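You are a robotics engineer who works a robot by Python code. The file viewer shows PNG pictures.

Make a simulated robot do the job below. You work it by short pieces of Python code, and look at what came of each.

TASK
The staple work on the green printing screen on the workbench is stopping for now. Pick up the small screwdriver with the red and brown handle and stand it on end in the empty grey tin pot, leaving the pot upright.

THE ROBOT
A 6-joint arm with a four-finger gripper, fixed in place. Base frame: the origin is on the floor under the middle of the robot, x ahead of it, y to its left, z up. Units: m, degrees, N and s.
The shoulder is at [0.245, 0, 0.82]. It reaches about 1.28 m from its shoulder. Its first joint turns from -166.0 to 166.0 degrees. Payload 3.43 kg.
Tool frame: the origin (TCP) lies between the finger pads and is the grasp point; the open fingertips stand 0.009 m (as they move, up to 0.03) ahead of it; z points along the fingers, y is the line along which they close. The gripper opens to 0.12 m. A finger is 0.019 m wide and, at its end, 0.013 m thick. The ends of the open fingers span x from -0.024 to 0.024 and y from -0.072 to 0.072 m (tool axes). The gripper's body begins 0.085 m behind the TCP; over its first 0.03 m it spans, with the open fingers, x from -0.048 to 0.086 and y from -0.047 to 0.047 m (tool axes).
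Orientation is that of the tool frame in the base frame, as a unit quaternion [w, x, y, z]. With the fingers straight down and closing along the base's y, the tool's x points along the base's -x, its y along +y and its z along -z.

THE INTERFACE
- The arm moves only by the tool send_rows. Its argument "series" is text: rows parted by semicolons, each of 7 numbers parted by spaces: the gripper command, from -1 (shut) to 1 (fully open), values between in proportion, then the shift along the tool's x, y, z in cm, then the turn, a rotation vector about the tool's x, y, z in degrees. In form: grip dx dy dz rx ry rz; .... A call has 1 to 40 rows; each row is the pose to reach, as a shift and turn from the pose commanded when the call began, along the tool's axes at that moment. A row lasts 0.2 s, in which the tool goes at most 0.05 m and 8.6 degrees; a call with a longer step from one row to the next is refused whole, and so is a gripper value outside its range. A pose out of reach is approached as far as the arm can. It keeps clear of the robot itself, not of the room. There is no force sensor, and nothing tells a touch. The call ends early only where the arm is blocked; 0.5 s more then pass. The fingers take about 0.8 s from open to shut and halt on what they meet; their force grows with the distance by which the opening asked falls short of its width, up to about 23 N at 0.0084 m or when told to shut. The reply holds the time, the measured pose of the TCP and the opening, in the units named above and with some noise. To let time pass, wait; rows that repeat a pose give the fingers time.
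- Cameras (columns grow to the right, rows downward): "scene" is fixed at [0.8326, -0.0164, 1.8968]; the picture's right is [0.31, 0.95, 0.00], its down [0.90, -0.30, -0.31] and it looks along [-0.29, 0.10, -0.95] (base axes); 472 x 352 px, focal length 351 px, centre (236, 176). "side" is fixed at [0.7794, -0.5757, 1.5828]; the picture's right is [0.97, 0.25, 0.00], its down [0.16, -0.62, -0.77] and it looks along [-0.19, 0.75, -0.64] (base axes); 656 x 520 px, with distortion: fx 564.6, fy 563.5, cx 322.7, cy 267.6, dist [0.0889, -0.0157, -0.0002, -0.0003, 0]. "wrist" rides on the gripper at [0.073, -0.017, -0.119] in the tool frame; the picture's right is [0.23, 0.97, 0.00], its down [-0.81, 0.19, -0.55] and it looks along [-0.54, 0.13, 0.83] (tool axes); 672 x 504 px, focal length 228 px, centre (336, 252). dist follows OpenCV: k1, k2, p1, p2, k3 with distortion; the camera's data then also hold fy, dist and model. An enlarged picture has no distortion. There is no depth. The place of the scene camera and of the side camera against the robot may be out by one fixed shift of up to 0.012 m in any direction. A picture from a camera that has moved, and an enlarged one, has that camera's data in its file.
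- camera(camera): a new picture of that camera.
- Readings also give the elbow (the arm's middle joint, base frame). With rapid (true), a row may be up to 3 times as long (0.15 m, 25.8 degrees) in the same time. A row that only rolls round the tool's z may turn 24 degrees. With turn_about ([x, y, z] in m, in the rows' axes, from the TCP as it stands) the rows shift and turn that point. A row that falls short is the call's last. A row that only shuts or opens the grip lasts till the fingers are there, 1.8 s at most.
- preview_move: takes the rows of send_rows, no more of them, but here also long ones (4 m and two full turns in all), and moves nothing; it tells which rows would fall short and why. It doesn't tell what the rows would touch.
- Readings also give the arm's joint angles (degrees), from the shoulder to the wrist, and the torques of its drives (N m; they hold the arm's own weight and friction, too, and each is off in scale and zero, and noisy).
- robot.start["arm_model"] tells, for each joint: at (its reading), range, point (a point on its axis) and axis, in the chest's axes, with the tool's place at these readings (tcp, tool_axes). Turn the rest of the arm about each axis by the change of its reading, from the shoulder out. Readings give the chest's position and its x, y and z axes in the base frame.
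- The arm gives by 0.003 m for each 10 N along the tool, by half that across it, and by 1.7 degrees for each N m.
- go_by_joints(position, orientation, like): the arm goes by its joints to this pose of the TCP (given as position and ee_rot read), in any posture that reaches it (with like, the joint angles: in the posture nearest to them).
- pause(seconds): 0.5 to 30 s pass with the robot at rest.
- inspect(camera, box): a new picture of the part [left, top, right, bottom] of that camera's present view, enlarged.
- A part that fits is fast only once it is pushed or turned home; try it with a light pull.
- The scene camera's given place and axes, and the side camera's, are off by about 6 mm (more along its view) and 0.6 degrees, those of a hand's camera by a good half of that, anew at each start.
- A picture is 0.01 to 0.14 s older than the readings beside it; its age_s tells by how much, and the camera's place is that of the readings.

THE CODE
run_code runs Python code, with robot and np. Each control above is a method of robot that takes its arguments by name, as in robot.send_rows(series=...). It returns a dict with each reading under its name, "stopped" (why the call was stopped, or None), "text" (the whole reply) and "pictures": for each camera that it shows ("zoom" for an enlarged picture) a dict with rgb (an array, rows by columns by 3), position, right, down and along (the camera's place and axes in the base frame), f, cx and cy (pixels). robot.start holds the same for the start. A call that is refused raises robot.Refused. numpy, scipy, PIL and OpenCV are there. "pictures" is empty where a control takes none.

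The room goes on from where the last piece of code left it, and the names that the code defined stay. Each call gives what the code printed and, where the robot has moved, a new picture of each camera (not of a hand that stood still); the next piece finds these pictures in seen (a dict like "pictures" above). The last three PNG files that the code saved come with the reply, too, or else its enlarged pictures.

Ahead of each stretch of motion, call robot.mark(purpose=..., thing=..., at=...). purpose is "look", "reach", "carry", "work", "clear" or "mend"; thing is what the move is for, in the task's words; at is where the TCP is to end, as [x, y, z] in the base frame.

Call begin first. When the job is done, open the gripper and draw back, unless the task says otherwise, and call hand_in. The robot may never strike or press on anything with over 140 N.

Request:
begin()

```text
The code runs in /workdir/runs/start0.
t: 0.0
position: [0.3972, 0.3046, 1.2495]
ee_rot: [-0.001, 0.0, 1.0, 0.001]
opening: 0.1195
joint angles: [-66.5, -18.6, 0.0, 62.3, -0.6, 89.6, 66.4]
joint torques: [0.84, -6.14, -0.5, -16.57, 0.19, -0.02, 0.16]
elbow: [0.1823, -0.1484, 1.2932]
chest position: [0.2561, 0.0001, 0.817]
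chest axes: [[0.9999, 0.0, -0.0132], [0.0, 1.0, 0.0], [0.0132, 0.0, 0.9999]]
at 0 s; pictures: scene, wrist, side
```

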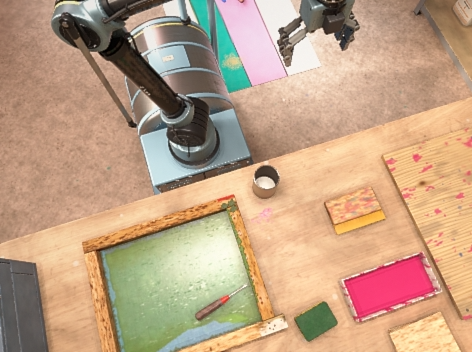

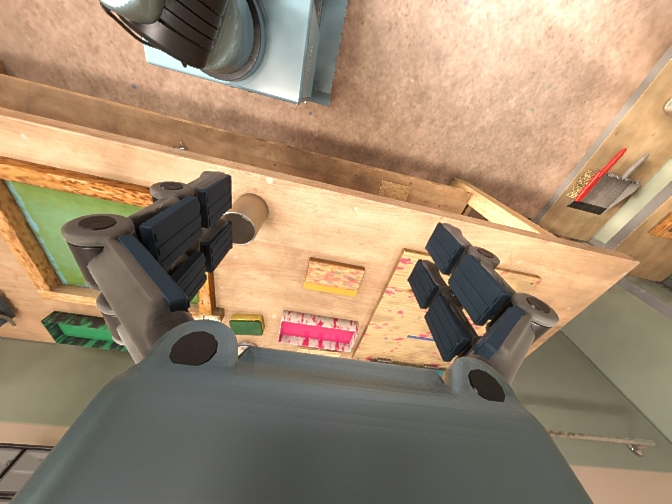

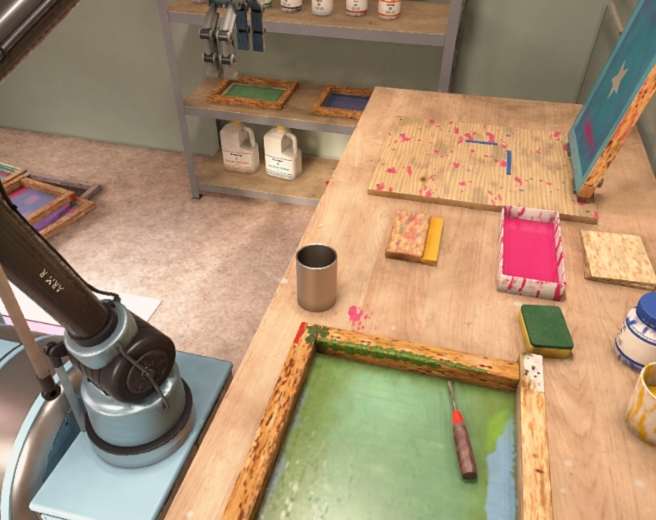

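```python
from PIL import Image
print(robot.start.keys())
print(robot.start['arm_model'])
for k,v in robot.start['pictures'].items():
    print(k,{a:b for a,b in v.items() if a!='rgb'})
Z={}
def zoom(cam,box,name):
    r=robot.inspect(camera=cam,box=box)
    p=r['pictures']['zoom'];Z[name]=p
    Image.fromarray(p['rgb']).save(name+'.png')
    print(name,p['rgb'].shape,{a:b for a,b in p.items() if a!='rgb'})
    return p
zoom('scene',[180,265,270,335],'sc_sd')
zoom('side',[400,365,540,495],'si_sd')
zoom('side',[265,225,375,325],'si_pot')
```

```text
dict_keys(['stopped', 'text', 't', 'position', 'ee_rot', 'opening', 'joint angles', 'joint torques', 'elbow', 'chest position', 'chest axes', 'pictures', 'arm_model'])
{'at': [-66.46, -18.64, 0.0, 62.31, -0.56, 89.59, 66.45], 'range': [[-164.0, 164.0], [-52.0, 84.0], [0.0, 0.0], [28.0, 167.0], [-164.0, 164.0], [-115.0, 115.0], [-172.0, 172.0]], 'point': [[-0.0088, 0.0, -0.1566], [-0.0109, 0.0, 0.0034], [-0.0318, -0.0438, 0.1448], [-0.0807, -0.146, 0.4746], [0.0728, 0.2126, 0.682], [0.1127, 0.3043, 0.6825], [0.1143, 0.3044, 0.6175]], 'axis': [[0.0132, 0.0, -0.9999], [0.0, 0.0, 0.0], [0.0, 0.0, 0.0], [0.0, 0.0, 0.0], [0.3993, 0.9168, 0.0053], [-0.9166, 0.3993, -0.0218], [0.025, 0.0026, -0.9997]], 'slides': [False, False, False, False, False, False, False], 'tcp': [0.1188, 0.3049, 0.4396], 'tool_axes': [[-0.9997, -0.0003, -0.025], [-0.0003, 1.0, 0.0026], [0.025, 0.0026, -0.9997]]}
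scene {'position': array([ 0.8326, -0.0164,  1.8968]), 'right': array([0.3132, 0.9497, 0.    ]), 'down': array([ 0.9042, -0.2982, -0.3057]), 'along': array([-0.2903,  0.0957, -0.9521]), 'f': 350.9, 'cx': 236.0, 'cy': 176.0, 'age_s': 0.042}
wrist {'position': array([0.3255, 0.2885, 1.3667]), 'right': array([-0.2313,  0.9729,  0.0021]), 'down': array([0.8118, 0.1918, 0.5515]), 'along': array([ 0.5362,  0.1292, -0.8342]), 'f': 227.8, 'cx': 336.0, 'cy': 252.0, 'age_s': 0.027}
side {'position': array([ 0.7794, -0.5757,  1.5828]), 'right': array([0.9677, 0.2521, 0.    ]), 'down': array([ 0.1602, -0.6151, -0.772 ]), 'along': array([-0.1946,  0.747 , -0.6357]), 'f': 564.6, 'cx': 322.7, 'cy': 267.6, 'fy': 563.5, 'dist': array([ 0.0889, -0.0157, -0.0002, -0.0003,  0.    ]), 'model': 'radial', 'age_s': 0.024}
sc_sd (352, 472, 3) {'position': array([ 0.8326, -0.0164,  1.8968]), 'right': array([0.3132, 0.9497, 0.    ]), 'down': array([ 0.9042, -0.2982, -0.3057]), 'along': array([-0.2903,  0.0957, -0.9521]), 'f': 1764.6, 'cx': 291.3, 'cy': -447.5, 'age_s': 0.042}
si_sd (521, 656, 3) {'position': array([ 0.7794, -0.5757,  1.5828]), 'right': array([0.9677, 0.2521, 0.    ]), 'down': array([ 0.1602, -0.6151, -0.772 ]), 'along': array([-0.1946,  0.747 , -0.6357]), 'f': 2292.0, 'cx': -261.5, 'cy': -390.6, 'age_s': 0.024}
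si_pot (521, 656, 3) {'position': array([ 0.7794, -0.5757,  1.5828]), 'right': array([0.9677, 0.2521, 0.    ]), 'down': array([ 0.1602, -0.6151, -0.772 ]), 'along': array([-0.1946,  0.747 , -0.6357]), 'f': 2935.7, 'cx': 341.9, 'cy': 221.9, 'age_s': 0.024}
at 0 s; pictures: sc_sd.png, si_sd.png, si_pot.png
```

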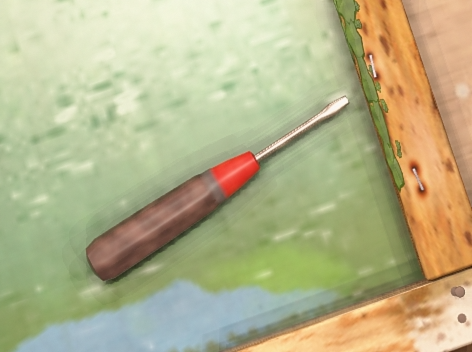

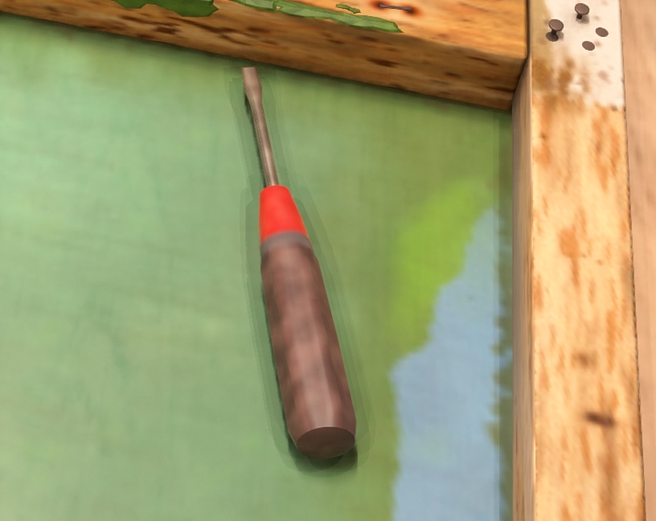

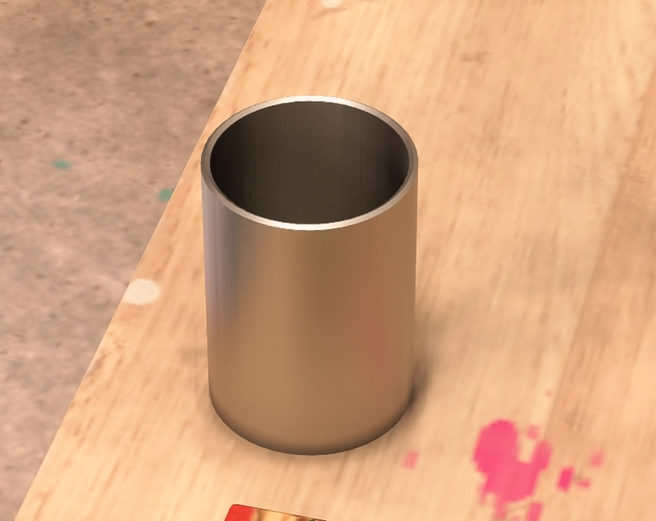

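```python
zoom('scene',[228,150,306,208],'sc_pot')
zoom('wrist',[190,175,302,259],'wr_pot')
zoom('wrist',[0,120,300,345],'wr_scr')
```

```text
sc_pot (352, 472, 3) {'position': array([ 0.8326, -0.0164,  1.8968]), 'right': array([0.3132, 0.9497, 0.    ]), 'down': array([ 0.9042, -0.2982, -0.3057]), 'along': array([-0.2903,  0.0957, -0.9521]), 'f': 2123.5, 'cx': 48.4, 'cy': 157.8, 'age_s': 0.042}
wr_pot (504, 672, 3) {'position': array([0.3255, 0.2885, 1.3667]), 'right': array([-0.2313,  0.9729,  0.0021]), 'down': array([0.8118, 0.1918, 0.5515]), 'along': array([ 0.5362,  0.1292, -0.8342]), 'f': 1366.8, 'cx': 876.0, 'cy': 462.0, 'age_s': 0.027}
wr_scr (504, 672, 3) {'position': array([0.3255, 0.2885, 1.3667]), 'right': array([-0.2313,  0.9729,  0.0021]), 'down': array([0.8118, 0.1918, 0.5515]), 'along': array([ 0.5362,  0.1292, -0.8342]), 'f': 510.3, 'cx': 752.6, 'cy': 295.7, 'age_s': 0.027}
at 0 s; pictures: sc_pot.png, wr_pot.png, wr_scr.png
```

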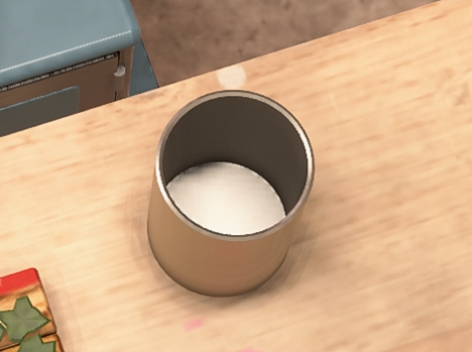

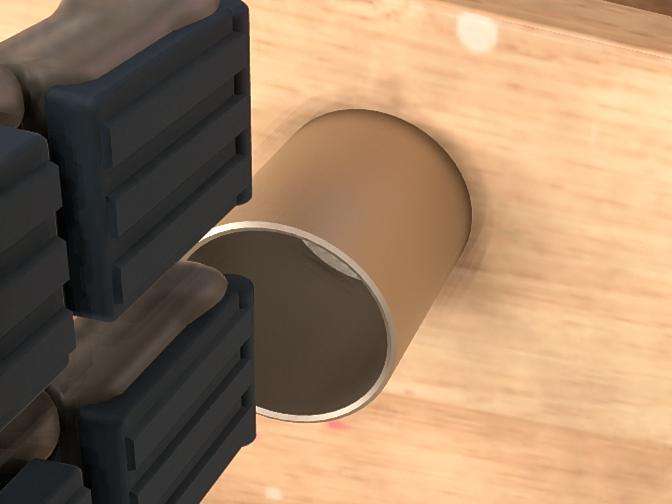

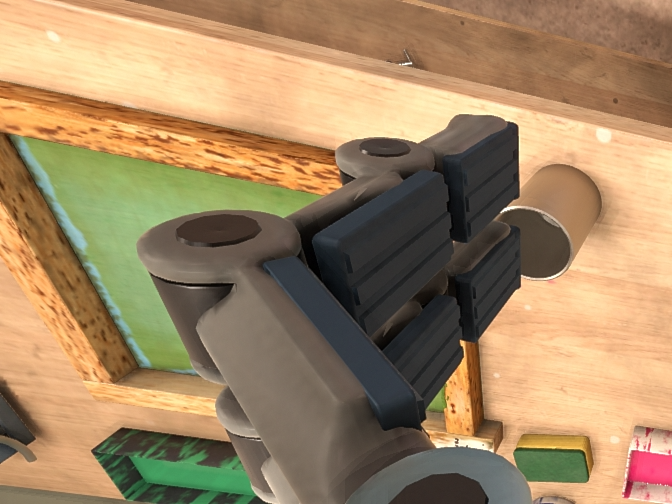

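```python
def ray(p,u,v):
    d=p['along']+p['right']*(u-p['cx'])/p['f']+p['down']*(v-p['cy'])/p['f']
    return p['position'],d/np.linalg.norm(d)
def tri(*rs):
    A=np.zeros((3,3));b=np.zeros(3)
    for o,d in rs:
        M=np.eye(3)-np.outer(d,d);A+=M;b+=M@o
    x=np.linalg.solve(A,b)
    return x,[round(float(np.linalg.norm(np.cross(x-o,d))),4) for o,d in rs]
def onz(p,u,v,z):
    o,d=ray(p,u,v);return o+d*(z-o[2])/d[2]
def proj(p,x):
    d=np.array(x)-p['position'];w=d@p['along']
    return np.array([p['cx']+p['f']*(d@p['right'])/w,p['cy']+p['f']*(d@p['down'])/w])
np.set_printoptions(precision=4,suppress=True)
print('tip',tri(ray(Z['sc_sd'],347,99),ray(Z['si_sd'],249,68)))
print('neck',tri(ray(Z['sc_sd'],255,158),ray(Z['si_sd'],273,190)))
print('butt',tri(ray(Z['sc_sd'],95,264),ray(Z['si_sd'],326,443)))
print('nail',tri(ray(Z['sc_sd'],462,318),ray(Z['si_sd'],601,31)))
print('staple',tri(ray(Z['sc_sd'],417,180),ray(Z['si_sd'],396,7)))
print('rim',tri(ray(Z['sc_pot'],235.5,165.5),ray(Z['si_pot'],310,163)))
print('rim3',tri(ray(Z['sc_pot'],235.5,165.5),ray(Z['si_pot'],310,163),ray(Z['wr_pot'],285,322)))
print('spot',tri(ray(Z['sc_pot'],231,77),ray(Z['si_pot'],141,292)))
print('spot3',tri(ray(Z['sc_pot'],231,77),ray(Z['si_pot'],141,292),ray(Z['wr_pot'],477,33)))
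print('pink',tri(ray(Z['sc_pot'],194,325),ray(Z['si_pot'],411,459)))
print('pink3',tri(ray(Z['sc_pot'],194,325),ray(Z['si_pot'],411,459),ray(Z['wr_pot'],337,425)))
```

```text
tip (array([0.8289, 0.0158, 0.8953]), [0.0034, 0.0034])
neck (array([ 0.8419, -0.0408,  0.8983]), [0.0035, 0.0035])
butt (array([ 0.866 , -0.1369,  0.8984]), [0.0032, 0.0032])
nail (array([0.9485, 0.0358, 0.9301]), [0.002, 0.002])
staple (array([0.8783, 0.0367, 0.9212]), [0.0036, 0.0036])
rim (array([0.5812, 0.1543, 0.9838]), [0.0028, 0.0028])
rim3 (array([0.576 , 0.1555, 0.9763]), [0.0059, 0.0056, 0.0083])
spot (array([0.5087, 0.1866, 0.8848]), [0.0033, 0.0033])
spot3 (array([0.5028, 0.1879, 0.8774]), [0.0068, 0.0051, 0.0086])
pink (array([0.6244, 0.1258, 0.8859]), [0.0035, 0.0035])
pink3 (array([0.6353, 0.1308, 0.8993]), [0.0083, 0.0183, 0.0259])
at 0 s; pictures: none, as the robot has not moved
```

```python
from scipy.spatial.transform import Rotation as Rot, Slerp
# widths
for a,b in [((128,210),(153,251)),((195,177),(218,207))]:
    print('handle w',np.linalg.norm(onz(Z['sc_sd'],*a,0.898)-onz(Z['sc_sd'],*b,0.898)))
print('handle w side',np.linalg.norm(onz(Z['si_sd'],275,370,0.898)-onz(Z['si_sd'],348,358,0.898)))
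print('pot outer',np.linalg.norm(onz(Z['si_pot'],201,163,0.984)-onz(Z['si_pot'],419,163,0.984)),'inner',np.linalg.norm(onz(Z['si_pot'],210,163,0.984)-onz(Z['si_pot'],410,163,0.984)))
print('pot bottom front',onz(Z['si_pot'],312,455,0.885))
for v in (100,300,500): print('frame inner top',onz(Z['si_sd'],532,v,0.925),'inner bottom',onz(Z['si_sd'],513,v+20,0.887))
def q2R(q): return Rot.from_quat([q[1],q[2],q[3],q[0]])
def R2q(R):
    q=R.as_quat();return [q[3],q[0],q[1],q[2]]
cmdP=np.array(robot.start['position']);cmdR=q2R(robot.start['ee_rot']);cmdG=1.0
def rows(poses,P=None,R=None):
    P=cmdP if P is None else P;R=cmdR if R is None else R
    out=[]
    for g,p,r in poses:
        d=R.inv().apply(np.array(p)-P)*100;rv=np.degrees((R.inv()*r).as_rotvec())
        out.append(' '.join(['%.4f'%g]+['%.3f'%x for x in d]+['%.3f'%x for x in rv]))
    return '; '.join(out)
def hand(az,tilt):
    # az: heading of tool x when fingers are down; tilt: turn about tool y that lifts tool x (90 = level hand)
    a=np.radians(az);x=np.array([np.cos(a),np.sin(a),0]);z=np.array([0,0,-1.]);y=np.cross(z,x)
    return Rot.from_matrix(np.c_[x,y,z])*Rot.from_rotvec([0,np.radians(tilt),0])
print(hand(-76,75).as_matrix())
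Rg=hand(-76.3,0)
for az in (-76,-60,-45,-30):
    r=robot.preview_move(series=rows([(0,[0.858,-0.11,1.05],Rg),(0,[0.858,-0.11,0.92],Rg),(0,[0.858,-0.11,1.05],Rg),(0,[0.57,0.17,1.16],hand(az,76)),(0,[0.57,0.17,1.02],hand(az,76))]))
    print(az,r['text'])
```

```text
handle w 0.024512453362298788
handle w 0.019529008473784935
handle w side 0.02578492000718658
pot outer 0.07169462327480092 inner 0.06577488373834953
pot bottom front [0.5874 0.1207 0.885 ]
frame inner top [0.9229 0.0013 0.925 ] inner bottom [0.9242 0.0232 0.887 ]
frame inner top [ 0.9223 -0.0841  0.925 ] inner bottom [ 0.9242 -0.0656  0.887 ]
frame inner top [ 0.9219 -0.1572  0.925 ] inner bottom [ 0.9241 -0.1417  0.887 ]
[[ 0.0626 -0.9703  0.2337]
 [-0.2511 -0.2419 -0.9372]
 [ 0.9659  0.     -0.2588]]
-76 would fall short: row 4, 5 (row 4: joint 5 at its end (1 is at the shoulder); short by 0.093 m and 19.0 degrees; no clear posture reaches the last pose from here; it does with the tool turned by [2.0, -7.0, 29.0] degrees about the base axes)
-60 would fall short: row 4, 5 (row 4: joint 5 at its end (1 is at the shoulder); short by 0.034 m and 7.0 degrees; no clear posture reaches the last pose from here; it does with the tool turned by [2.0, -3.0, 15.0] degrees about the base axes)
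-45 every row is in reach
-30 every row is in reach
at 0 s; pictures: scene, wrist, side
```

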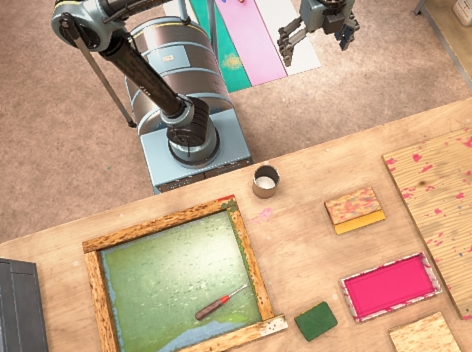

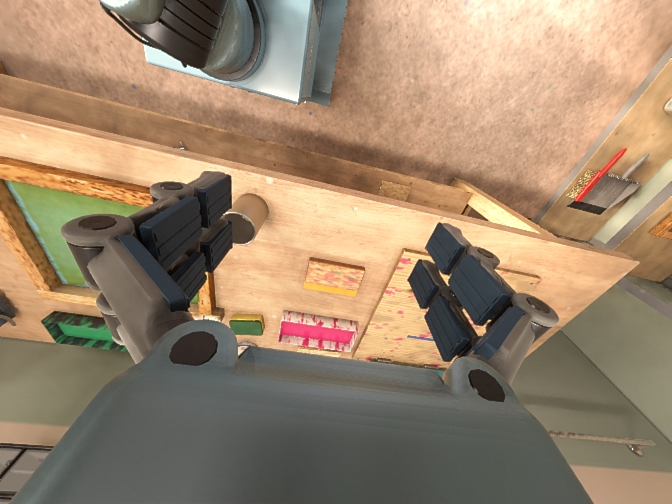

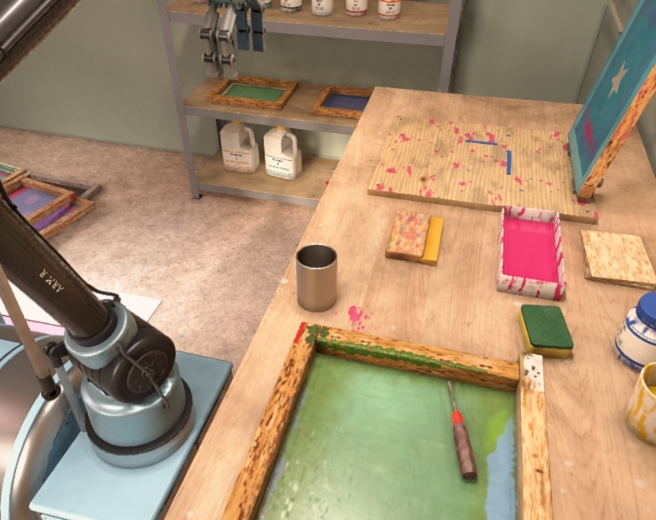

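```python
def ease(n,ra=0.3):
    t=np.linspace(0,1,2001);v=np.minimum(1,np.minimum(t,1-t)/ra);v=np.sin(v*np.pi/2)**2+0.03
    s=np.cumsum(v);s=(s-s[0])/(s[-1]-s[0]);return np.interp(np.arange(1,n+1)/n,t,s)
def bez(C,t):
    C=[np.array(c,float) for c in C]
    while len(C)>1: C=[a*(1-t)+b*t for a,b in zip(C[:-1],C[1:])]
    return C[0]
def path(ctrl,R1,g1,n,rwin=(0,1),gwin=(0,1),ra=0.3):
    C=[cmdP]+list(ctrl);T=np.linspace(0,1,400);X=np.array([bez(C,t) for t in T])
    L=np.r_[0,np.cumsum(np.linalg.norm(np.diff(X,axis=0),axis=1))];L=L/max(L[-1],1e-9)
    sl=Slerp([0,1],Rot.concatenate([cmdR,R1]));out=[]
    for s in ease(n,ra):
        t=np.interp(s,L,T);f=np.clip((s-rwin[0])/(rwin[1]-rwin[0]),0,1);h=np.clip((s-gwin[0])/(gwin[1]-gwin[0]),0,1)
        out.append((cmdG+(g1-cmdG)*h,bez(C,t),sl(f)))
    return out
def steps(ps):
    P=[cmdP]+[p[1] for p in ps];R=[cmdR]+[p[2] for p in ps]
    return max(np.linalg.norm(np.array(a)-b) for a,b in zip(P[:-1],P[1:])),max(np.degrees((a.inv()*b).magnitude()) for a,b in zip(R[:-1],R[1:]))
def go(ps):
    global cmdP,cmdR,cmdG,last
    r=robot.send_rows(series=rows(ps));last=r
    cmdG,cmdP,cmdR=ps[-1][0],np.array(ps[-1][1]),ps[-1][2]
    print(r['text']);print('pos err',np.array(r['position'])-cmdP,'rot err',np.degrees((q2R(r['ee_rot'])*cmdR.inv()).as_rotvec()))
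    return r
G=lambda w:w/0.06-1
ps=path([[0.858,-0.108,1.2],[0.858,-0.108,1.01]],Rg,G(0.056),24,rwin=(0,0.92),gwin=(0.3,0.9))
print(steps(ps));pv=robot.preview_move(series=rows(ps));print(pv['text'])
if 'every row' in pv['text']:
    robot.mark(purpose='reach',thing='small screwdriver with the red and brown handle',at=[0.858,-0.108,1.01])
    go(ps)
```

```text
(np.float64(0.04149398895969773), np.float64(6.626656039871735))
every row is in reach
t: 5.9
position: [0.8551, -0.1093, 1.0097]
ee_rot: [-0.002, 0.786, -0.619, 0.001]
opening: 0.0564
joint angles: [10.4, 7.4, 0.0, 96.4, 0.3, 89.1, -114.0]
joint torques: [1.23, -24.59, -0.36, -18.77, 0.14, 0.01, 0.18]
elbow: [0.3072, -0.0115, 1.3125]
joints allow a turn about the tool's z of: [280.0, -50.0]
chest position: [0.2558, 0.0001, 0.8169]
chest axes: [[0.9999, 0.0, -0.0134], [0.0, 1.0, 0.0], [0.0134, 0.0, 0.9999]]
pos err [-0.0029 -0.0013 -0.0003] rot err [ 0.1094 -0.2316 -0.1431]
at 6 s; pictures: scene, wrist, side
```

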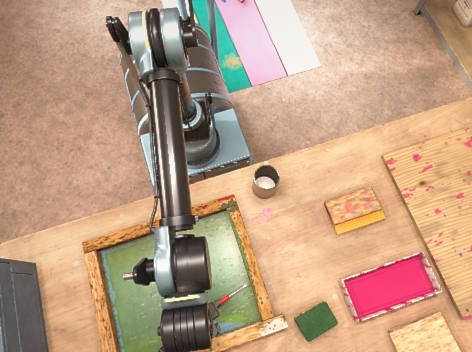

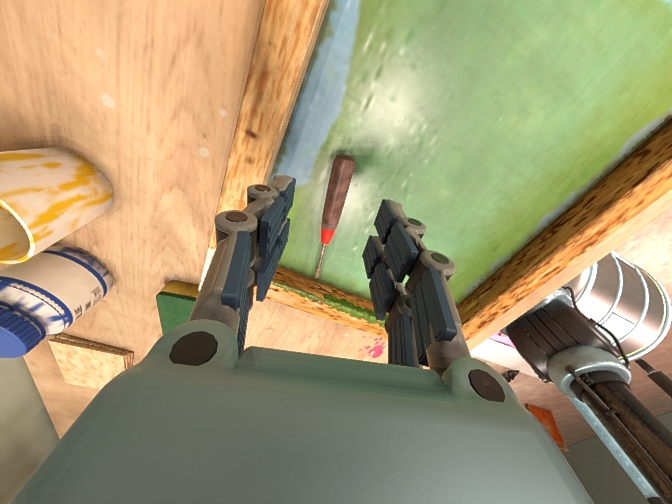

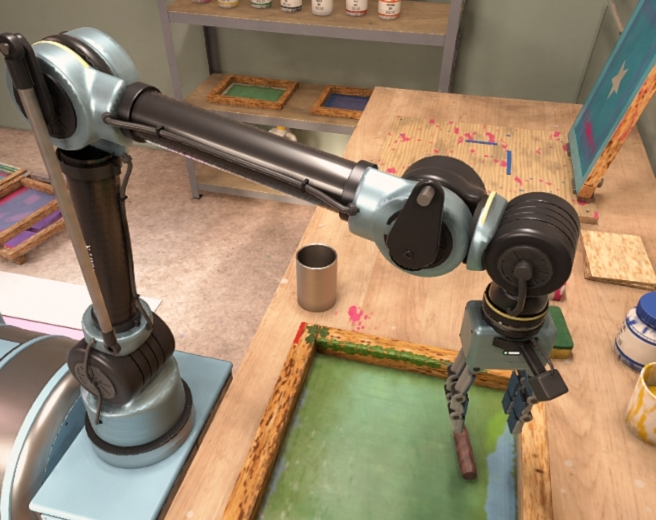

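```python
zoom('wrist',[236,140,436,290],'wr_h')
zoom('side',[420,350,590,490],'si_h')
zoom('side',[265,225,375,325],'tmp') if False else None
```

```text
wr_h (504, 672, 3) {'position': array([ 0.8903, -0.1745,  1.128 ]), 'right': array([-0.8916, -0.4527, -0.0037]), 'down': array([-0.379 ,  0.7421,  0.5529]), 'along': array([-0.2475,  0.4944, -0.8332]), 'f': 765.4, 'cx': 336.0, 'cy': 376.3, 'age_s': 0.043}
si_h (521, 656, 3) {'position': array([ 0.7794, -0.5757,  1.5828]), 'right': array([0.9677, 0.2521, 0.    ]), 'down': array([ 0.1602, -0.6151, -0.772 ]), 'along': array([-0.1946,  0.747 , -0.6357]), 'f': 2123.8, 'cx': -345.5, 'cy': -304.8, 'age_s': 0.04}
at 6 s; pictures: wr_h.png, si_h.png
```

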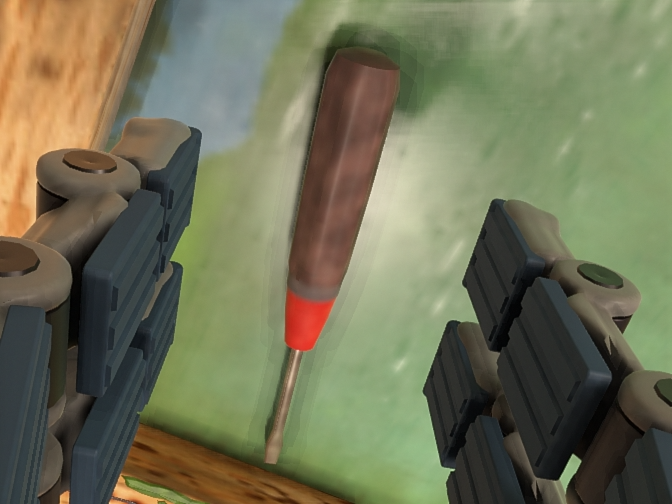

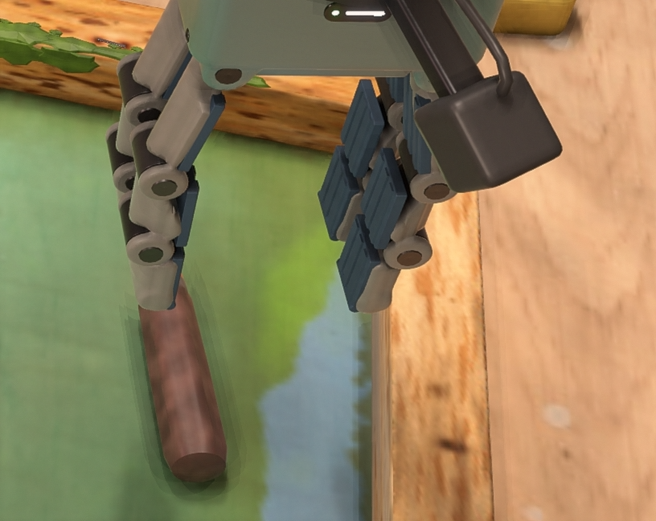

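```python
P=np.array(last['position']);R=q2R(last['ee_rot'])
tool=lambda x:R.inv().apply(x-P)
W=Z['wr_h'];S=Z['si_h']
print('cam in tool',tool(W['position']))
for n,w,s,c in [('tip',(271,463),(249,68),(347,99)),('neck',(298,346),(273,190),(255,158)),('butt',(367,58),(326,443),(95,264))]:
    a=tri(ray(W,*w),ray(Z['si_sd'],*s));b=tri(ray(W,*w),ray(Z['sc_sd'],*c));d=tri(ray(W,*w),ray(Z['si_sd'],*s),ray(Z['sc_sd'],*c))
    print(n,a,b,d,onz(W,*w,0.898),tool(onz(W,*w,0.898)))
# fingertip pad corners (+x side, tip end)
def onplane(p,u,v,ax,val):
    o,d=ray(p,u,v);o=tool(o);d=R.inv().apply(d);return o+d*(val-o[ax])/d[ax]
print('L pad tip near',onplane(W,201,131,1,-0.0282),'far finger far corner/near corner',onplane(W,182,265,1,-0.0282))
print('R pad tip near',onplane(W,493,201,1,0.0282),onplane(W,448,323,1,0.0282),onplane(W,463,265,1,0.0282), onplane(W,424,392,1,0.0282))
for w,s in [((201,131),(349,312)),((493,201),(174,308))]:
    x,e=tri(ray(W,*w),ray(S,*s));print(tool(x),e)
for c in ([0.024,-0.0282,0.028],[0.024,0.0282,0.028]):
    X=P+R.apply(c);print(proj(S,X),proj(W,X))
```

```text
cam in tool [ 0.0715 -0.0195 -0.1183]
tip (array([0.8255, 0.0123, 0.8973]), [0.0016, 0.0016]) (array([0.8287, 0.0142, 0.894 ]), [0.0038, 0.0038]) (array([0.8276, 0.0147, 0.8949]), [0.0032, 0.0025, 0.0047]) [0.8262 0.0097 0.898 ] [-0.1224  0.0007  0.1118]
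neck (array([ 0.839 , -0.0424,  0.8988]), [0.0014, 0.0014]) (array([ 0.8425, -0.0422,  0.898 ]), [0.0031, 0.0031]) (array([ 0.8411, -0.0417,  0.8982]), [0.0022, 0.0029, 0.0043]) [ 0.8397 -0.0433  0.898 ] [-0.0676  0.      0.1118]
butt (array([ 0.8629, -0.1385,  0.9008]), [0.0005, 0.0005]) (array([ 0.8664, -0.1379,  0.9048]), [0.0029, 0.0029]) (array([ 0.865 , -0.1377,  0.8998]), [0.002, 0.0024, 0.0042]) [ 0.863  -0.1383  0.898 ] [ 0.0301 -0.0004  0.1117]
L pad tip near [ 0.0449 -0.0282 -0.0339] far finger far corner/near corner [ 0.0287 -0.0282 -0.0344]
R pad tip near [0.0204 0.0282 0.0428] [-0.0114  0.0282  0.0431] [0.0021 0.0282 0.0479] [-0.0315  0.0282  0.0421]
[ 0.0292 -0.0335  0.0161] [0.0002, 0.0002]
[0.0274 0.0215 0.0188] [0.0006, 0.0006]
[321.1073 319.3314] [233.443  145.9092]
[148.5655 317.0782] [511.7867 210.7664]
at 6 s; pictures: none, as the robot has not moved
```

```python
W0=robot.start['pictures']['wrist'];R0=q2R(robot.start['ee_rot'])
def sym(p,Rt,a,b,w):
    d1=Rt.inv().apply(ray(p,*a)[1]);d2=Rt.inv().apply(ray(p,*b)[1])
    A=np.c_[-d1,d2];t=np.linalg.lstsq(A,np.array([0,w,0]),rcond=None)[0]
    return d1*t[0]+[0.073,-0.017,-0.119],d2*t[1]+[0.073,-0.017,-0.119]
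print(sym(W0,R0,(231.3,175.6),(440.5,222.7),0.1195))
print(sym(W,R,(201,131),(493,201),0.0564))
print(sym(W,R,(182,265),(448,323),0.0564))
im=Image.fromarray(W0['rgb']).crop((150,150,560,400)).resize((1230,750),Image.LANCZOS);im.save('w0.png')
zoom('wrist',[150,150,540,420],'wr_f')
```

```text
(array([ 0.0287, -0.0628,  0.0023]), array([0.029 , 0.0567, 0.0025]))
(array([ 0.0284, -0.0316,  0.0222]), array([0.0282, 0.0248, 0.0221]))
(array([ 0.0009, -0.0317,  0.0223]), array([0.0005, 0.0247, 0.0221]))
wr_f (504, 672, 3) {'position': array([ 0.8903, -0.1745,  1.128 ]), 'right': array([-0.8916, -0.4527, -0.0037]), 'down': array([-0.379 ,  0.7421,  0.5529]), 'along': array([-0.2475,  0.4944, -0.8332]), 'f': 392.5, 'cx': 320.5, 'cy': 195.1, 'age_s': 0.043}
at 6 s; pictures: w0.png, wr_f.png
```

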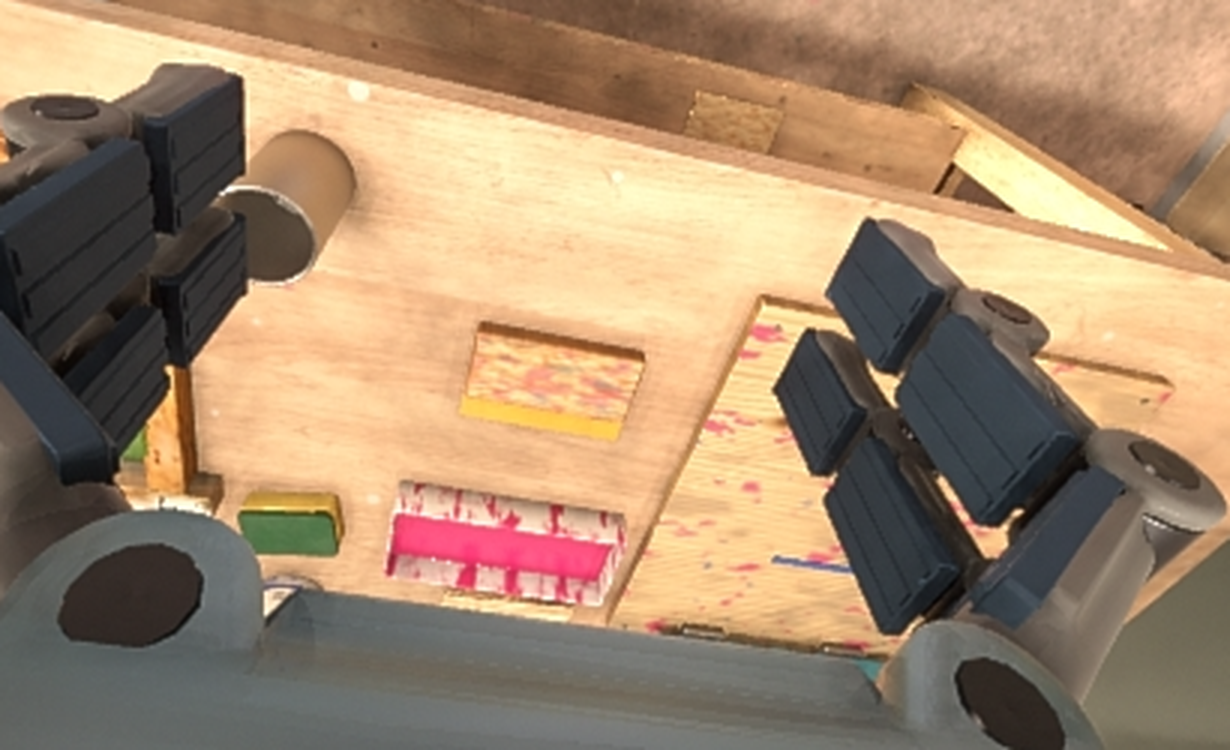

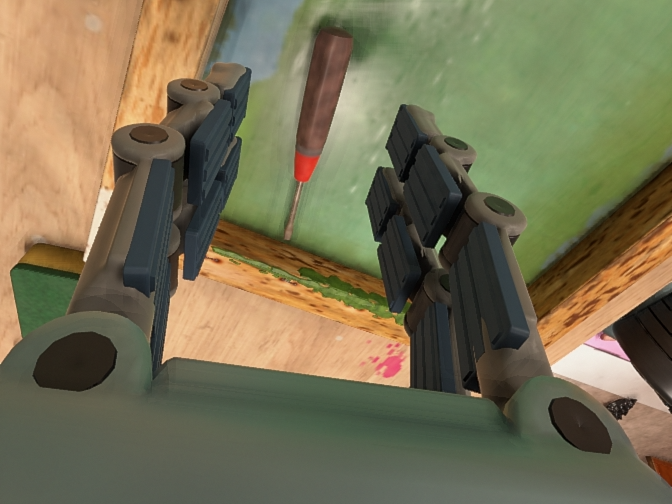

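```python
zoom('wrist',[320,290,432,374],'w1_a')
zoom('wrist',[80,40,280,190],'w1_b')
zoom('side',[285,290,415,393],'s_a')
```

```text
w1_a (504, 672, 3) {'position': array([ 0.8903, -0.1745,  1.128 ]), 'right': array([-0.8916, -0.4527, -0.0037]), 'down': array([-0.379 ,  0.7421,  0.5529]), 'along': array([-0.2475,  0.4944, -0.8332]), 'f': 1366.8, 'cx': 96.0, 'cy': -228.0, 'age_s': 0.043}
w1_b (504, 672, 3) {'position': array([ 0.8903, -0.1745,  1.128 ]), 'right': array([-0.8916, -0.4527, -0.0037]), 'down': array([-0.379 ,  0.7421,  0.5529]), 'along': array([-0.2475,  0.4944, -0.8332]), 'f': 765.4, 'cx': 860.2, 'cy': 712.3, 'age_s': 0.043}
s_a (521, 656, 3) {'position': array([ 0.7794, -0.5757,  1.5828]), 'right': array([0.9677, 0.2521, 0.    ]), 'down': array([ 0.1602, -0.6151, -0.772 ]), 'along': array([-0.1946,  0.747 , -0.6357]), 'f': 2855.4, 'cx': 190.4, 'cy': -112.5, 'age_s': 0.04}
at 6 s; pictures: w1_a.png, w1_b.png, s_a.png
```

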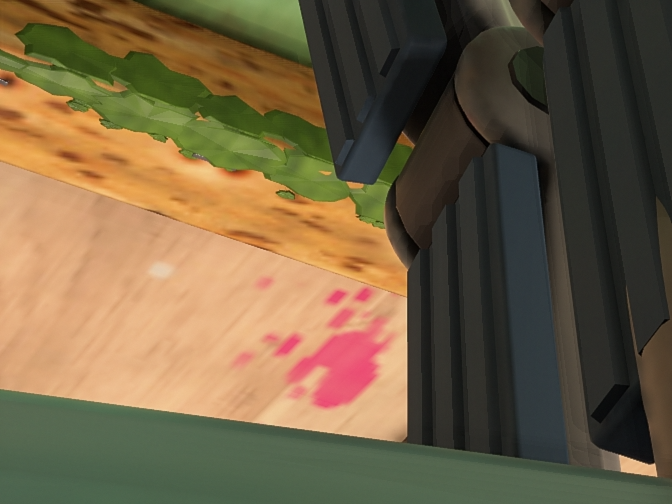

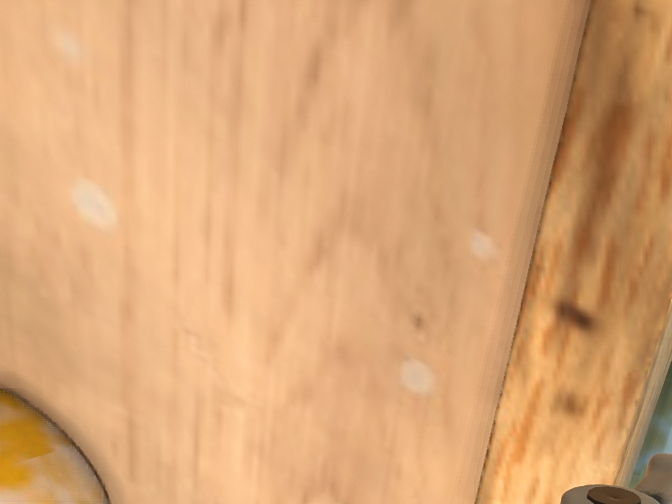

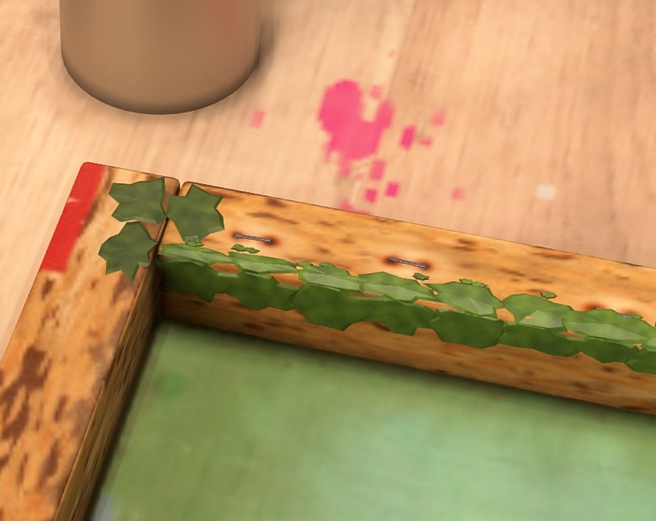

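```python
zoom('side',[516,409,656,520],'s_b')
zoom('scene',[205,180,295,247],'c_a')
zoom('wrist',[130,230,330,380],'w1_c')
```

```text
s_b (521, 656, 3) {'position': array([ 0.7794, -0.5757,  1.5828]), 'right': array([0.9677, 0.2521, 0.    ]), 'down': array([ 0.1602, -0.6151, -0.772 ]), 'along': array([-0.1946,  0.747 , -0.6357]), 'f': 2689.0, 'cx': -890.8, 'cy': -654.2, 'age_s': 0.04}
c_a (352, 472, 3) {'position': array([ 0.8326, -0.0164,  1.8968]), 'right': array([0.3132, 0.9497, 0.    ]), 'down': array([ 0.9042, -0.2982, -0.3057]), 'along': array([-0.2903,  0.0957, -0.9521]), 'f': 1840.4, 'cx': 162.6, 'cy': -20.7, 'age_s': 0.025}
w1_c (504, 672, 3) {'position': array([ 0.8903, -0.1745,  1.128 ]), 'right': array([-0.8916, -0.4527, -0.0037]), 'down': array([-0.379 ,  0.7421,  0.5529]), 'along': array([-0.2475,  0.4944, -0.8332]), 'f': 765.4, 'cx': 692.2, 'cy': 73.9, 'age_s': 0.043}
at 6 s; pictures: s_b.png, c_a.png, w1_c.png
```

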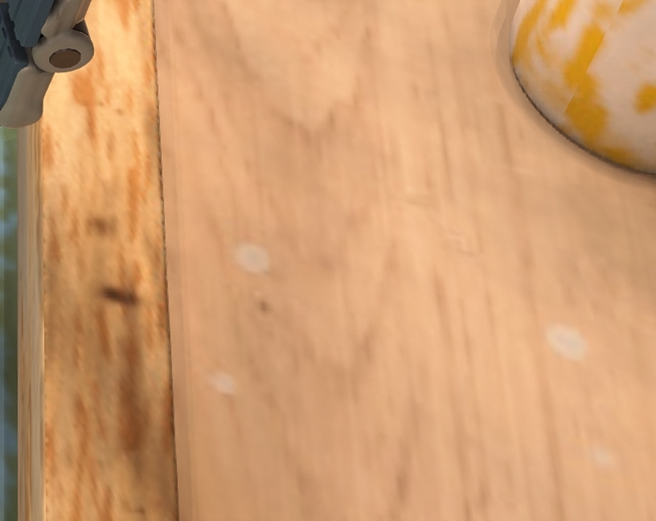

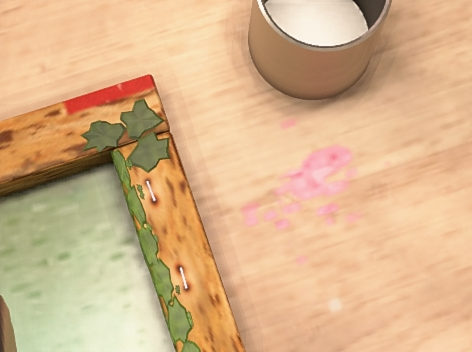

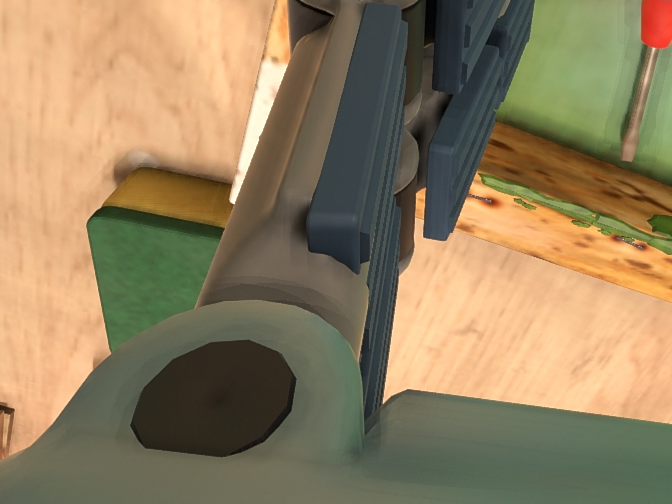

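```python
from scipy.optimize import least_squares
Z['W0']=W0
camof=lambda n:'w' if n.startswith(('wr','w1','W0','w2','w3','w4')) else ('s' if n.startswith(('si','s_')) else 'c')
nomC=np.array([0.073,-0.017,-0.119])
def toolpose(p):
    M=np.c_[p['right'],p['down'],p['along']];Rt=Rot.from_matrix(M@Mt.T);return p['position']-Rt.apply(nomC),Rt
Mt=R0.inv().as_matrix()@np.c_[W0['right'],W0['down'],W0['along']]
obs={
'T_spot':[('sc_pot',231,77),('si_pot',141,292),('wr_pot',477,33)],
'T_pink':[('sc_pot',194,325),('si_pot',411,459),('c_a',288,123),('s_a',257,119)],
'T_white':[('s_a',547,191),('c_a',335,304),('w1_a',160,270),('wr_pot',273,494)],
'T_p2':[('s_a',458,193),('c_a',302,260),('w1_a',264,283)],
'T_p3':[('s_a',408,137),('c_a',327,210),('w1_a',288,345)],
'T_p4':[('s_a',392,189),('c_a',281,224),('w1_a',336,297)],
'T_a':[('s_b',252,258),('w1_b',416,376)],
'T_b':[('s_b',222,383),('w1_b',481,244)],
'T_c':[('s_b',567,342),('w1_b',94,204)],
'knot':[('s_b',120,295),('w1_b',574,315)],
'rim':[('sc_pot',235.5,165.5),('si_pot',310,163),('wr_pot',285,322)],
'tip':[('wr_h',271,463),('si_sd',249,68),('sc_sd',347,99)],
'neck':[('wr_h',298,346),('si_sd',273,190),('sc_sd',255,158)],
'butt':[('wr_h',367,58),('si_sd',326,443),('sc_sd',95,264)],
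'staple':[('sc_sd',417,180),('si_sd',396,7),('w1_c',481,199)],
'staple2':[('sc_sd',372,66),('w1_c',629,241)],
}
# hand points: (picture, wrist picture giving the tool pose, tool point fn, u, v)
def handobs(h):
    e,zt,z0,wd=h
    x=0.024-e
    return [('wr_h','wr_h',[x,-0.0282-wd,zt],201,131),('wr_h','wr_h',[x,0.0282+wd,zt],493,201),
    ('wr_h','wr_h',[x-0.029,-0.0282-wd,zt],182,265),('wr_h','wr_h',[x-0.029,0.0282+wd,zt],448,323),
    ('wr_h','wr_h',[-x,0.0282+wd,zt],424,392),('wr_h','wr_h',[-x+0.029,0.0282+wd,zt],463,265),
    ('si_h','wr_h',[x,-0.0282-wd,zt],349,312),('si_h','wr_h',[x,0.0282+wd,zt],174,308),
    ('W0','W0',[x,-0.05975-wd,z0],231.3,175.6),('W0','W0',[x,0.05975+wd,z0],440.5,222.7)]
names=list(obs)
def cam(n,x):
    p=dict(Z[n]);k=camof(n)
    if k=='w':
        Pt,Rt=toolpose(p);dp=Rt.apply(x[0:3]);dr=Rot.from_rotvec(Rt.apply(x[3:6]))
    elif k=='s': dp=x[6:9]+x[18:21];dr=Rot.from_rotvec(x[9:12])
    else: dp=x[12:15]+x[18:21];dr=Rot.from_rotvec(x[15:18])
    p['position']=p['position']+dp
    for a in ('right','down','along'):p[a]=dr.apply(p[a])
    return p
def res(x,verbose=False):
    C={n:cam(n,x) for n in Z};r=[]
    for i,k in enumerate(names):
        X=x[26+3*i:29+3*i]
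        for n,u,v in obs[k]:
            d=np.linalg.norm(X-C[n]['position']);e=(proj(C[n],X)-[u,v])/C[n]['f']*d
            r+=list(e/0.0009)
            if verbose:print(k,n,e*1000)
        if k.startswith('T_'):r.append((X[2]-x[21])/0.0002)
    for n,wn,t,u,v in handobs(x[22:26]):
        Pt,Rt=toolpose(Z[wn]);X=Pt+Rt.apply(t);d=np.linalg.norm(X-C[n]['position']);e=(proj(C[n],X)-[u,v])/C[n]['f']*d
        r+=list(e/(0.0006 if camof(n)=='w' else 0.0012))
        if verbose:print('hand',n,e*1000)
    r+=list(x[0:3]/0.003)+list(x[3:6]/np.radians(0.3))+list(x[6:9]/0.005)+list(x[9:12]/np.radians(0.45))+list(x[12:15]/0.005)+list(x[15:18]/np.radians(0.45))+list(x[18:21]/0.005)
    r+=[(x[22]-0.001)/0.001,(x[23]-0.027)/0.004,(x[24]-0.008)/0.0012,(x[25]-0.0005)/0.001]
    return np.array(r)
def fit(verbose=False):
    global names,xs
    names=list(obs)
    x0=np.r_[np.zeros(21),0.885,0.001,0.027,0.008,0.0005,np.concatenate([tri(*[ray(Z[n],u,v) for n,u,v in obs[k]])[0] for k in names])]
    s=least_squares(res,x0,x_scale=0.003,loss='soft_l1',f_scale=2);xs=s.x
    sd=np.sqrt(np.diag(np.linalg.inv(s.jac.T@s.jac)))
    if verbose:res(xs,True)
    print('cost',s.cost,'wrist',xs[:3],np.degrees(xs[3:6]),'side',xs[6:9]+xs[18:21],np.degrees(xs[9:12]),'scene',xs[12:15]+xs[18:21],np.degrees(xs[15:18]))
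    print('table',xs[21],sd[21],'hand',xs[22:26])
    out={k:xs[26+3*i:29+3*i] for i,k in enumerate(names)}
    for i,k in enumerate(names):
        if not k.startswith('T_'):print(k,out[k],sd[26+3*i:29+3*i])
    return out
pts=fit(True)
Pt,Rt=toolpose(W);print(Pt)
for k in('tip','neck','butt'):print(k,Rt.inv().apply(pts[k]-Pt))
```

```text
T_spot sc_pot [-0.134   0.1279]
T_spot si_pot [ 0.2353 -0.4181]
T_spot wr_pot [-0.1005 -0.2201]
T_pink sc_pot [-0.2952 -0.3546]
T_pink si_pot [-0.0592  0.0792]
T_pink c_a [0.1525 0.3316]
T_pink s_a [ 0.1558 -0.2328]
T_white s_a [-0.112   0.0231]
T_white c_a [-0.2052  0.4948]
T_white w1_a [0.2131 0.3153]
T_white wr_pot [0.271  0.0057]
T_p2 s_a [0.1149 0.1171]
T_p2 c_a [-0.0282 -0.2456]
T_p2 w1_a [-0.0945 -0.0681]
T_p3 s_a [0.1004 0.0729]
T_p3 c_a [-0.0432 -0.1218]
T_p3 w1_a [-0.0287  0.0292]
T_p4 s_a [0.0386 0.2759]
T_p4 c_a [ 0.3827 -0.0659]
T_p4 w1_a [ 0.206  -0.1252]
T_a s_b [0.1641 0.0127]
T_a w1_b [0.1345 0.0442]
T_b s_b [0.4136 0.1133]
T_b w1_b [0.3154 0.1712]
T_c s_b [-0.1851 -0.0268]
T_c w1_b [-0.1212 -0.0325]
knot s_b [-0.0019  0.0001]
knot w1_b [-0.0017 -0.0005]
rim sc_pot [ 0.2125 -0.0457]
rim si_pot [-0.3302  0.2352]
rim wr_pot [-0.0413  0.2634]
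tip wr_h [-0.3383 -0.1485]
tip si_sd [-0.1906 -0.1576]
tip sc_sd [-0.1686 -0.0668]
neck wr_h [ 0.611  -0.0353]
neck si_sd [0.3524 0.0117]
neck sc_sd [0.2743 0.0467]
butt wr_h [0.1635 0.0533]
butt si_sd [-0.1013  0.007 ]
butt sc_sd [0.1218 0.2343]
staple sc_sd [-0.4641 -0.6693]
staple si_sd [-0.3858 -0.0974]
staple w1_c [-1.4698 -0.3075]
staple2 sc_sd [0.2132 0.2526]
staple2 w1_c [0.3474 0.0308]
hand wr_h [ 0.1234 -0.4015]
hand wr_h [ 0.2012 -0.6785]
hand wr_h [0.0343 0.5772]
hand wr_h [-0.0504  0.1281]
hand wr_h [ 0.0903 -1.0841]
hand wr_h [0.5571 2.1049]
hand si_h [-0.1145 -0.2384]
hand si_h [-0.3711  0.2377]
hand W0 [-0.1607 -0.0196]
hand W0 [-1.0453  0.1846]
cost 16.675089321052123 wrist [-0.005   0.0026  0.0033] [-0.2538 -0.0188 -0.0693] side [-0.0062  0.0001 -0.0041] [-0.0048 -0.0552  0.0474] scene [-0.0071  0.0023 -0.0057] [0.0927 0.3046 0.1758]
table 0.8784734956209556 0.002035490254768178 hand [0.0009 0.0279 0.0072 0.0005]
knot [ 0.9389 -0.1178  0.9135] [0.001  0.0014 0.0033]
rim [0.5707 0.1583 0.9764] [0.0011 0.001  0.0019]
tip [0.8196 0.0194 0.8876] [0.0006 0.0012 0.0024]
neck [ 0.8332 -0.0369  0.89  ] [0.0007 0.0012 0.0025]
butt [ 0.8575 -0.1334  0.8896] [0.0007 0.001  0.0027]
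staple [0.8687 0.0403 0.9138] [0.0006 0.0013 0.0024]
staple2 [0.8083 0.0369 0.9118] [0.0008 0.0012 0.0024]
[ 0.857  -0.1073  1.009 ]
tip [-0.1319  0.0071  0.1215]
neck [-0.0739  0.0071  0.1191]
butt [0.0256 0.0061 0.1194]
at 6 s; pictures: none, as the robot has not moved
```

```python
tgt=cmdP+Rg.apply([-0.001,0.0064,0.0962]);print(tgt)
robot.mark(purpose='reach',thing='small screwdriver with the red and brown handle',at=[float(v) for v in tgt])
ps=path([tgt+[0,0,0.06],tgt],Rg,cmdG,7,ra=0.4);print(steps(ps))
go(ps)
zoom('wrist',[236,160,436,310],'w2_h')
zoom('side',[400,385,540,505],'si_g')
```

```text
[ 0.8515 -0.1085  0.9138]
(np.float64(0.02254529278276645), np.float64(1.2722220049555956e-14))
t: 7.7
position: [0.8505, -0.1093, 0.9145]
ee_rot: [-0.002, 0.786, -0.619, 0.001]
opening: 0.0564
joint angles: [10.5, 9.4, 0.0, 108.9, 0.3, 89.1, -114.1]
joint torques: [0.96, -24.65, -0.66, -18.33, 0.22, 0.1, 0.12]
elbow: [0.3223, -0.0153, 1.3105]
joints allow a turn about the tool's z of: [280.0, -50.0]
chest position: [0.2558, 0.0001, 0.8169]
chest axes: [[0.9999, 0.0, -0.0134], [0.0, 1.0, 0.0], [0.0134, 0.0, 0.9999]]
pos err [-0.001  -0.0008  0.0007] rot err [ 0.1094 -0.2316 -0.1431]
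w2_h (504, 672, 3) {'position': array([ 0.8848, -0.1763,  1.0324]), 'right': array([-0.8918, -0.4524, -0.0034]), 'down': array([-0.3786,  0.7422,  0.553 ]), 'along': array([-0.2476,  0.4945, -0.8332]), 'f': 765.4, 'cx': 336.0, 'cy': 309.1, 'age_s': 0.031}
si_g (521, 656, 3) {'position': array([ 0.7794, -0.5757,  1.5828]), 'right': array([0.9677, 0.2521, 0.    ]), 'down': array([ 0.1602, -0.6151, -0.772 ]), 'along': array([-0.1946,  0.747 , -0.6357]), 'f': 2485.8, 'cx': -310.7, 'cy': -509.9, 'age_s': 0.028}
at 8 s; pictures: scene, wrist, side, w2_h.png, si_g.png
```

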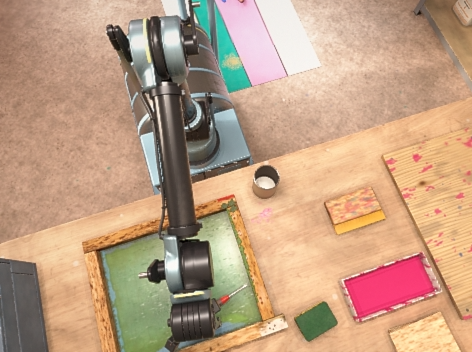

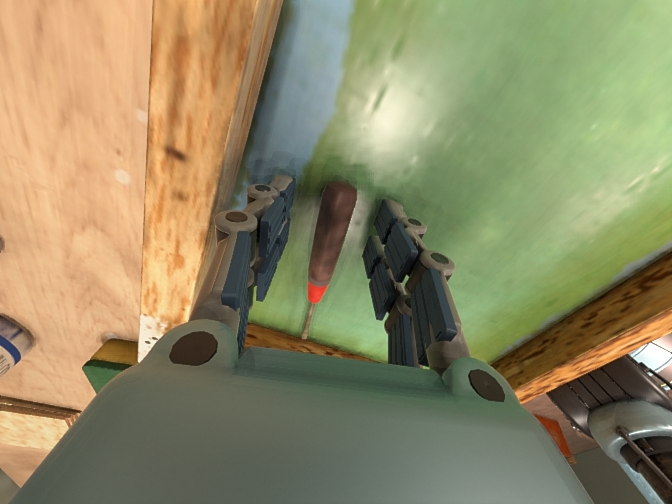

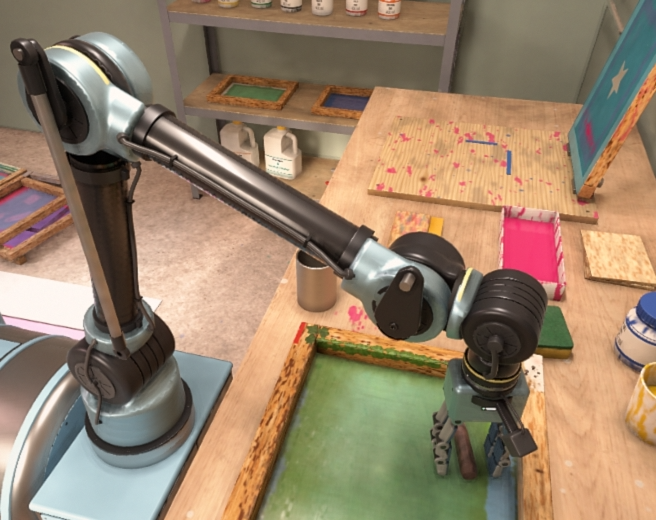

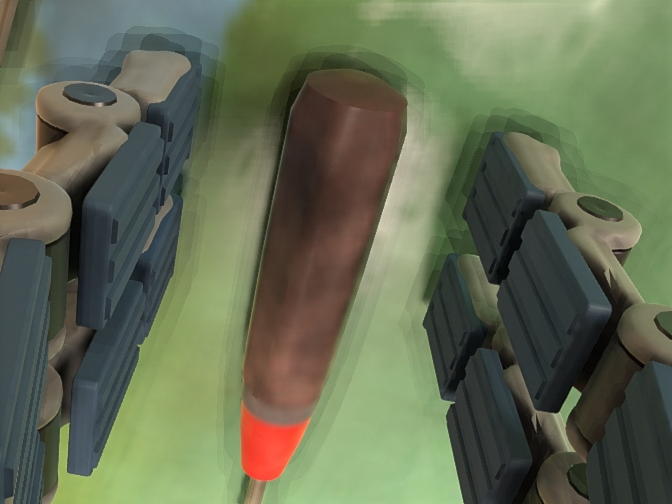

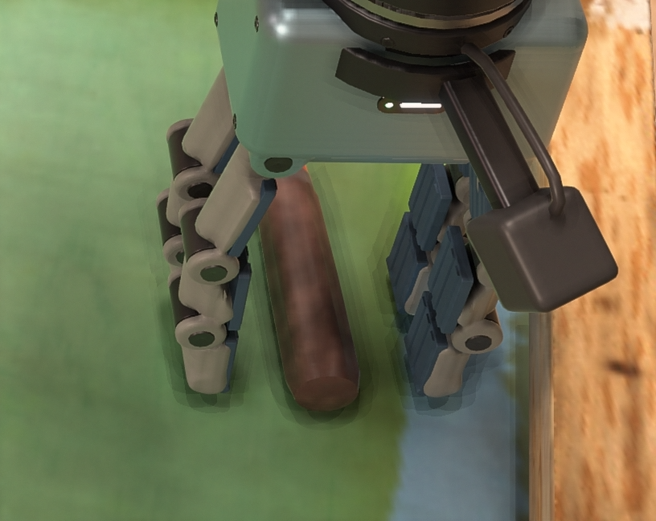

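```python
Z['w2_full']=seen['wrist']
obs['butt'].append(('w2_h',352,90));obs['neck'].append(('w2_h',260,472))
obs['tip'].append(('w2_full',304.5,338.5));obs['T_a'].append(('w2_full',122.5,176.5));obs['T_b'].append(('w2_full',141.5,116.5));obs['knot'].append(('w2_full',175.5,154.5))
pts=fit()
Pt,Rt=toolpose(Z['w2_h']);print(Pt)
for k in('tip','neck','butt'):print(k,Rt.inv().apply(pts[k]-Pt))
```

```text
cost 20.36625996237063 wrist [-0.0053  0.0029  0.0034] [-0.1261  0.038  -0.1142] side [-0.0069  0.0003 -0.0034] [-0.0569 -0.1469  0.0661] scene [-0.0072  0.0024 -0.0064] [0.0756 0.2847 0.2345]
table 0.8782804134755176 0.0017612419264586812 hand [0.001  0.0279 0.0072 0.0004]
knot [ 0.9392 -0.1178  0.9131] [0.001  0.0012 0.0026]
rim [0.5709 0.1578 0.9762] [0.0009 0.0009 0.0019]
tip [0.8196 0.0191 0.8874] [0.0006 0.0011 0.0019]
neck [ 0.8335 -0.0371  0.8902] [0.0006 0.0011 0.0021]
butt [ 0.8578 -0.1335  0.8893] [0.0006 0.0009 0.0024]
staple [0.8689 0.04   0.9139] [0.0006 0.0013 0.0022]
staple2 [0.8084 0.0366 0.9118] [0.0008 0.0012 0.0023]
[ 0.8515 -0.1091  0.9134]
tip [-0.1321  0.0012  0.0262]
neck [-0.0742  0.0008  0.0233]
butt [ 0.0252 -0.0004  0.0241]
at 8 s; pictures: none, as the robot has not moved
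```

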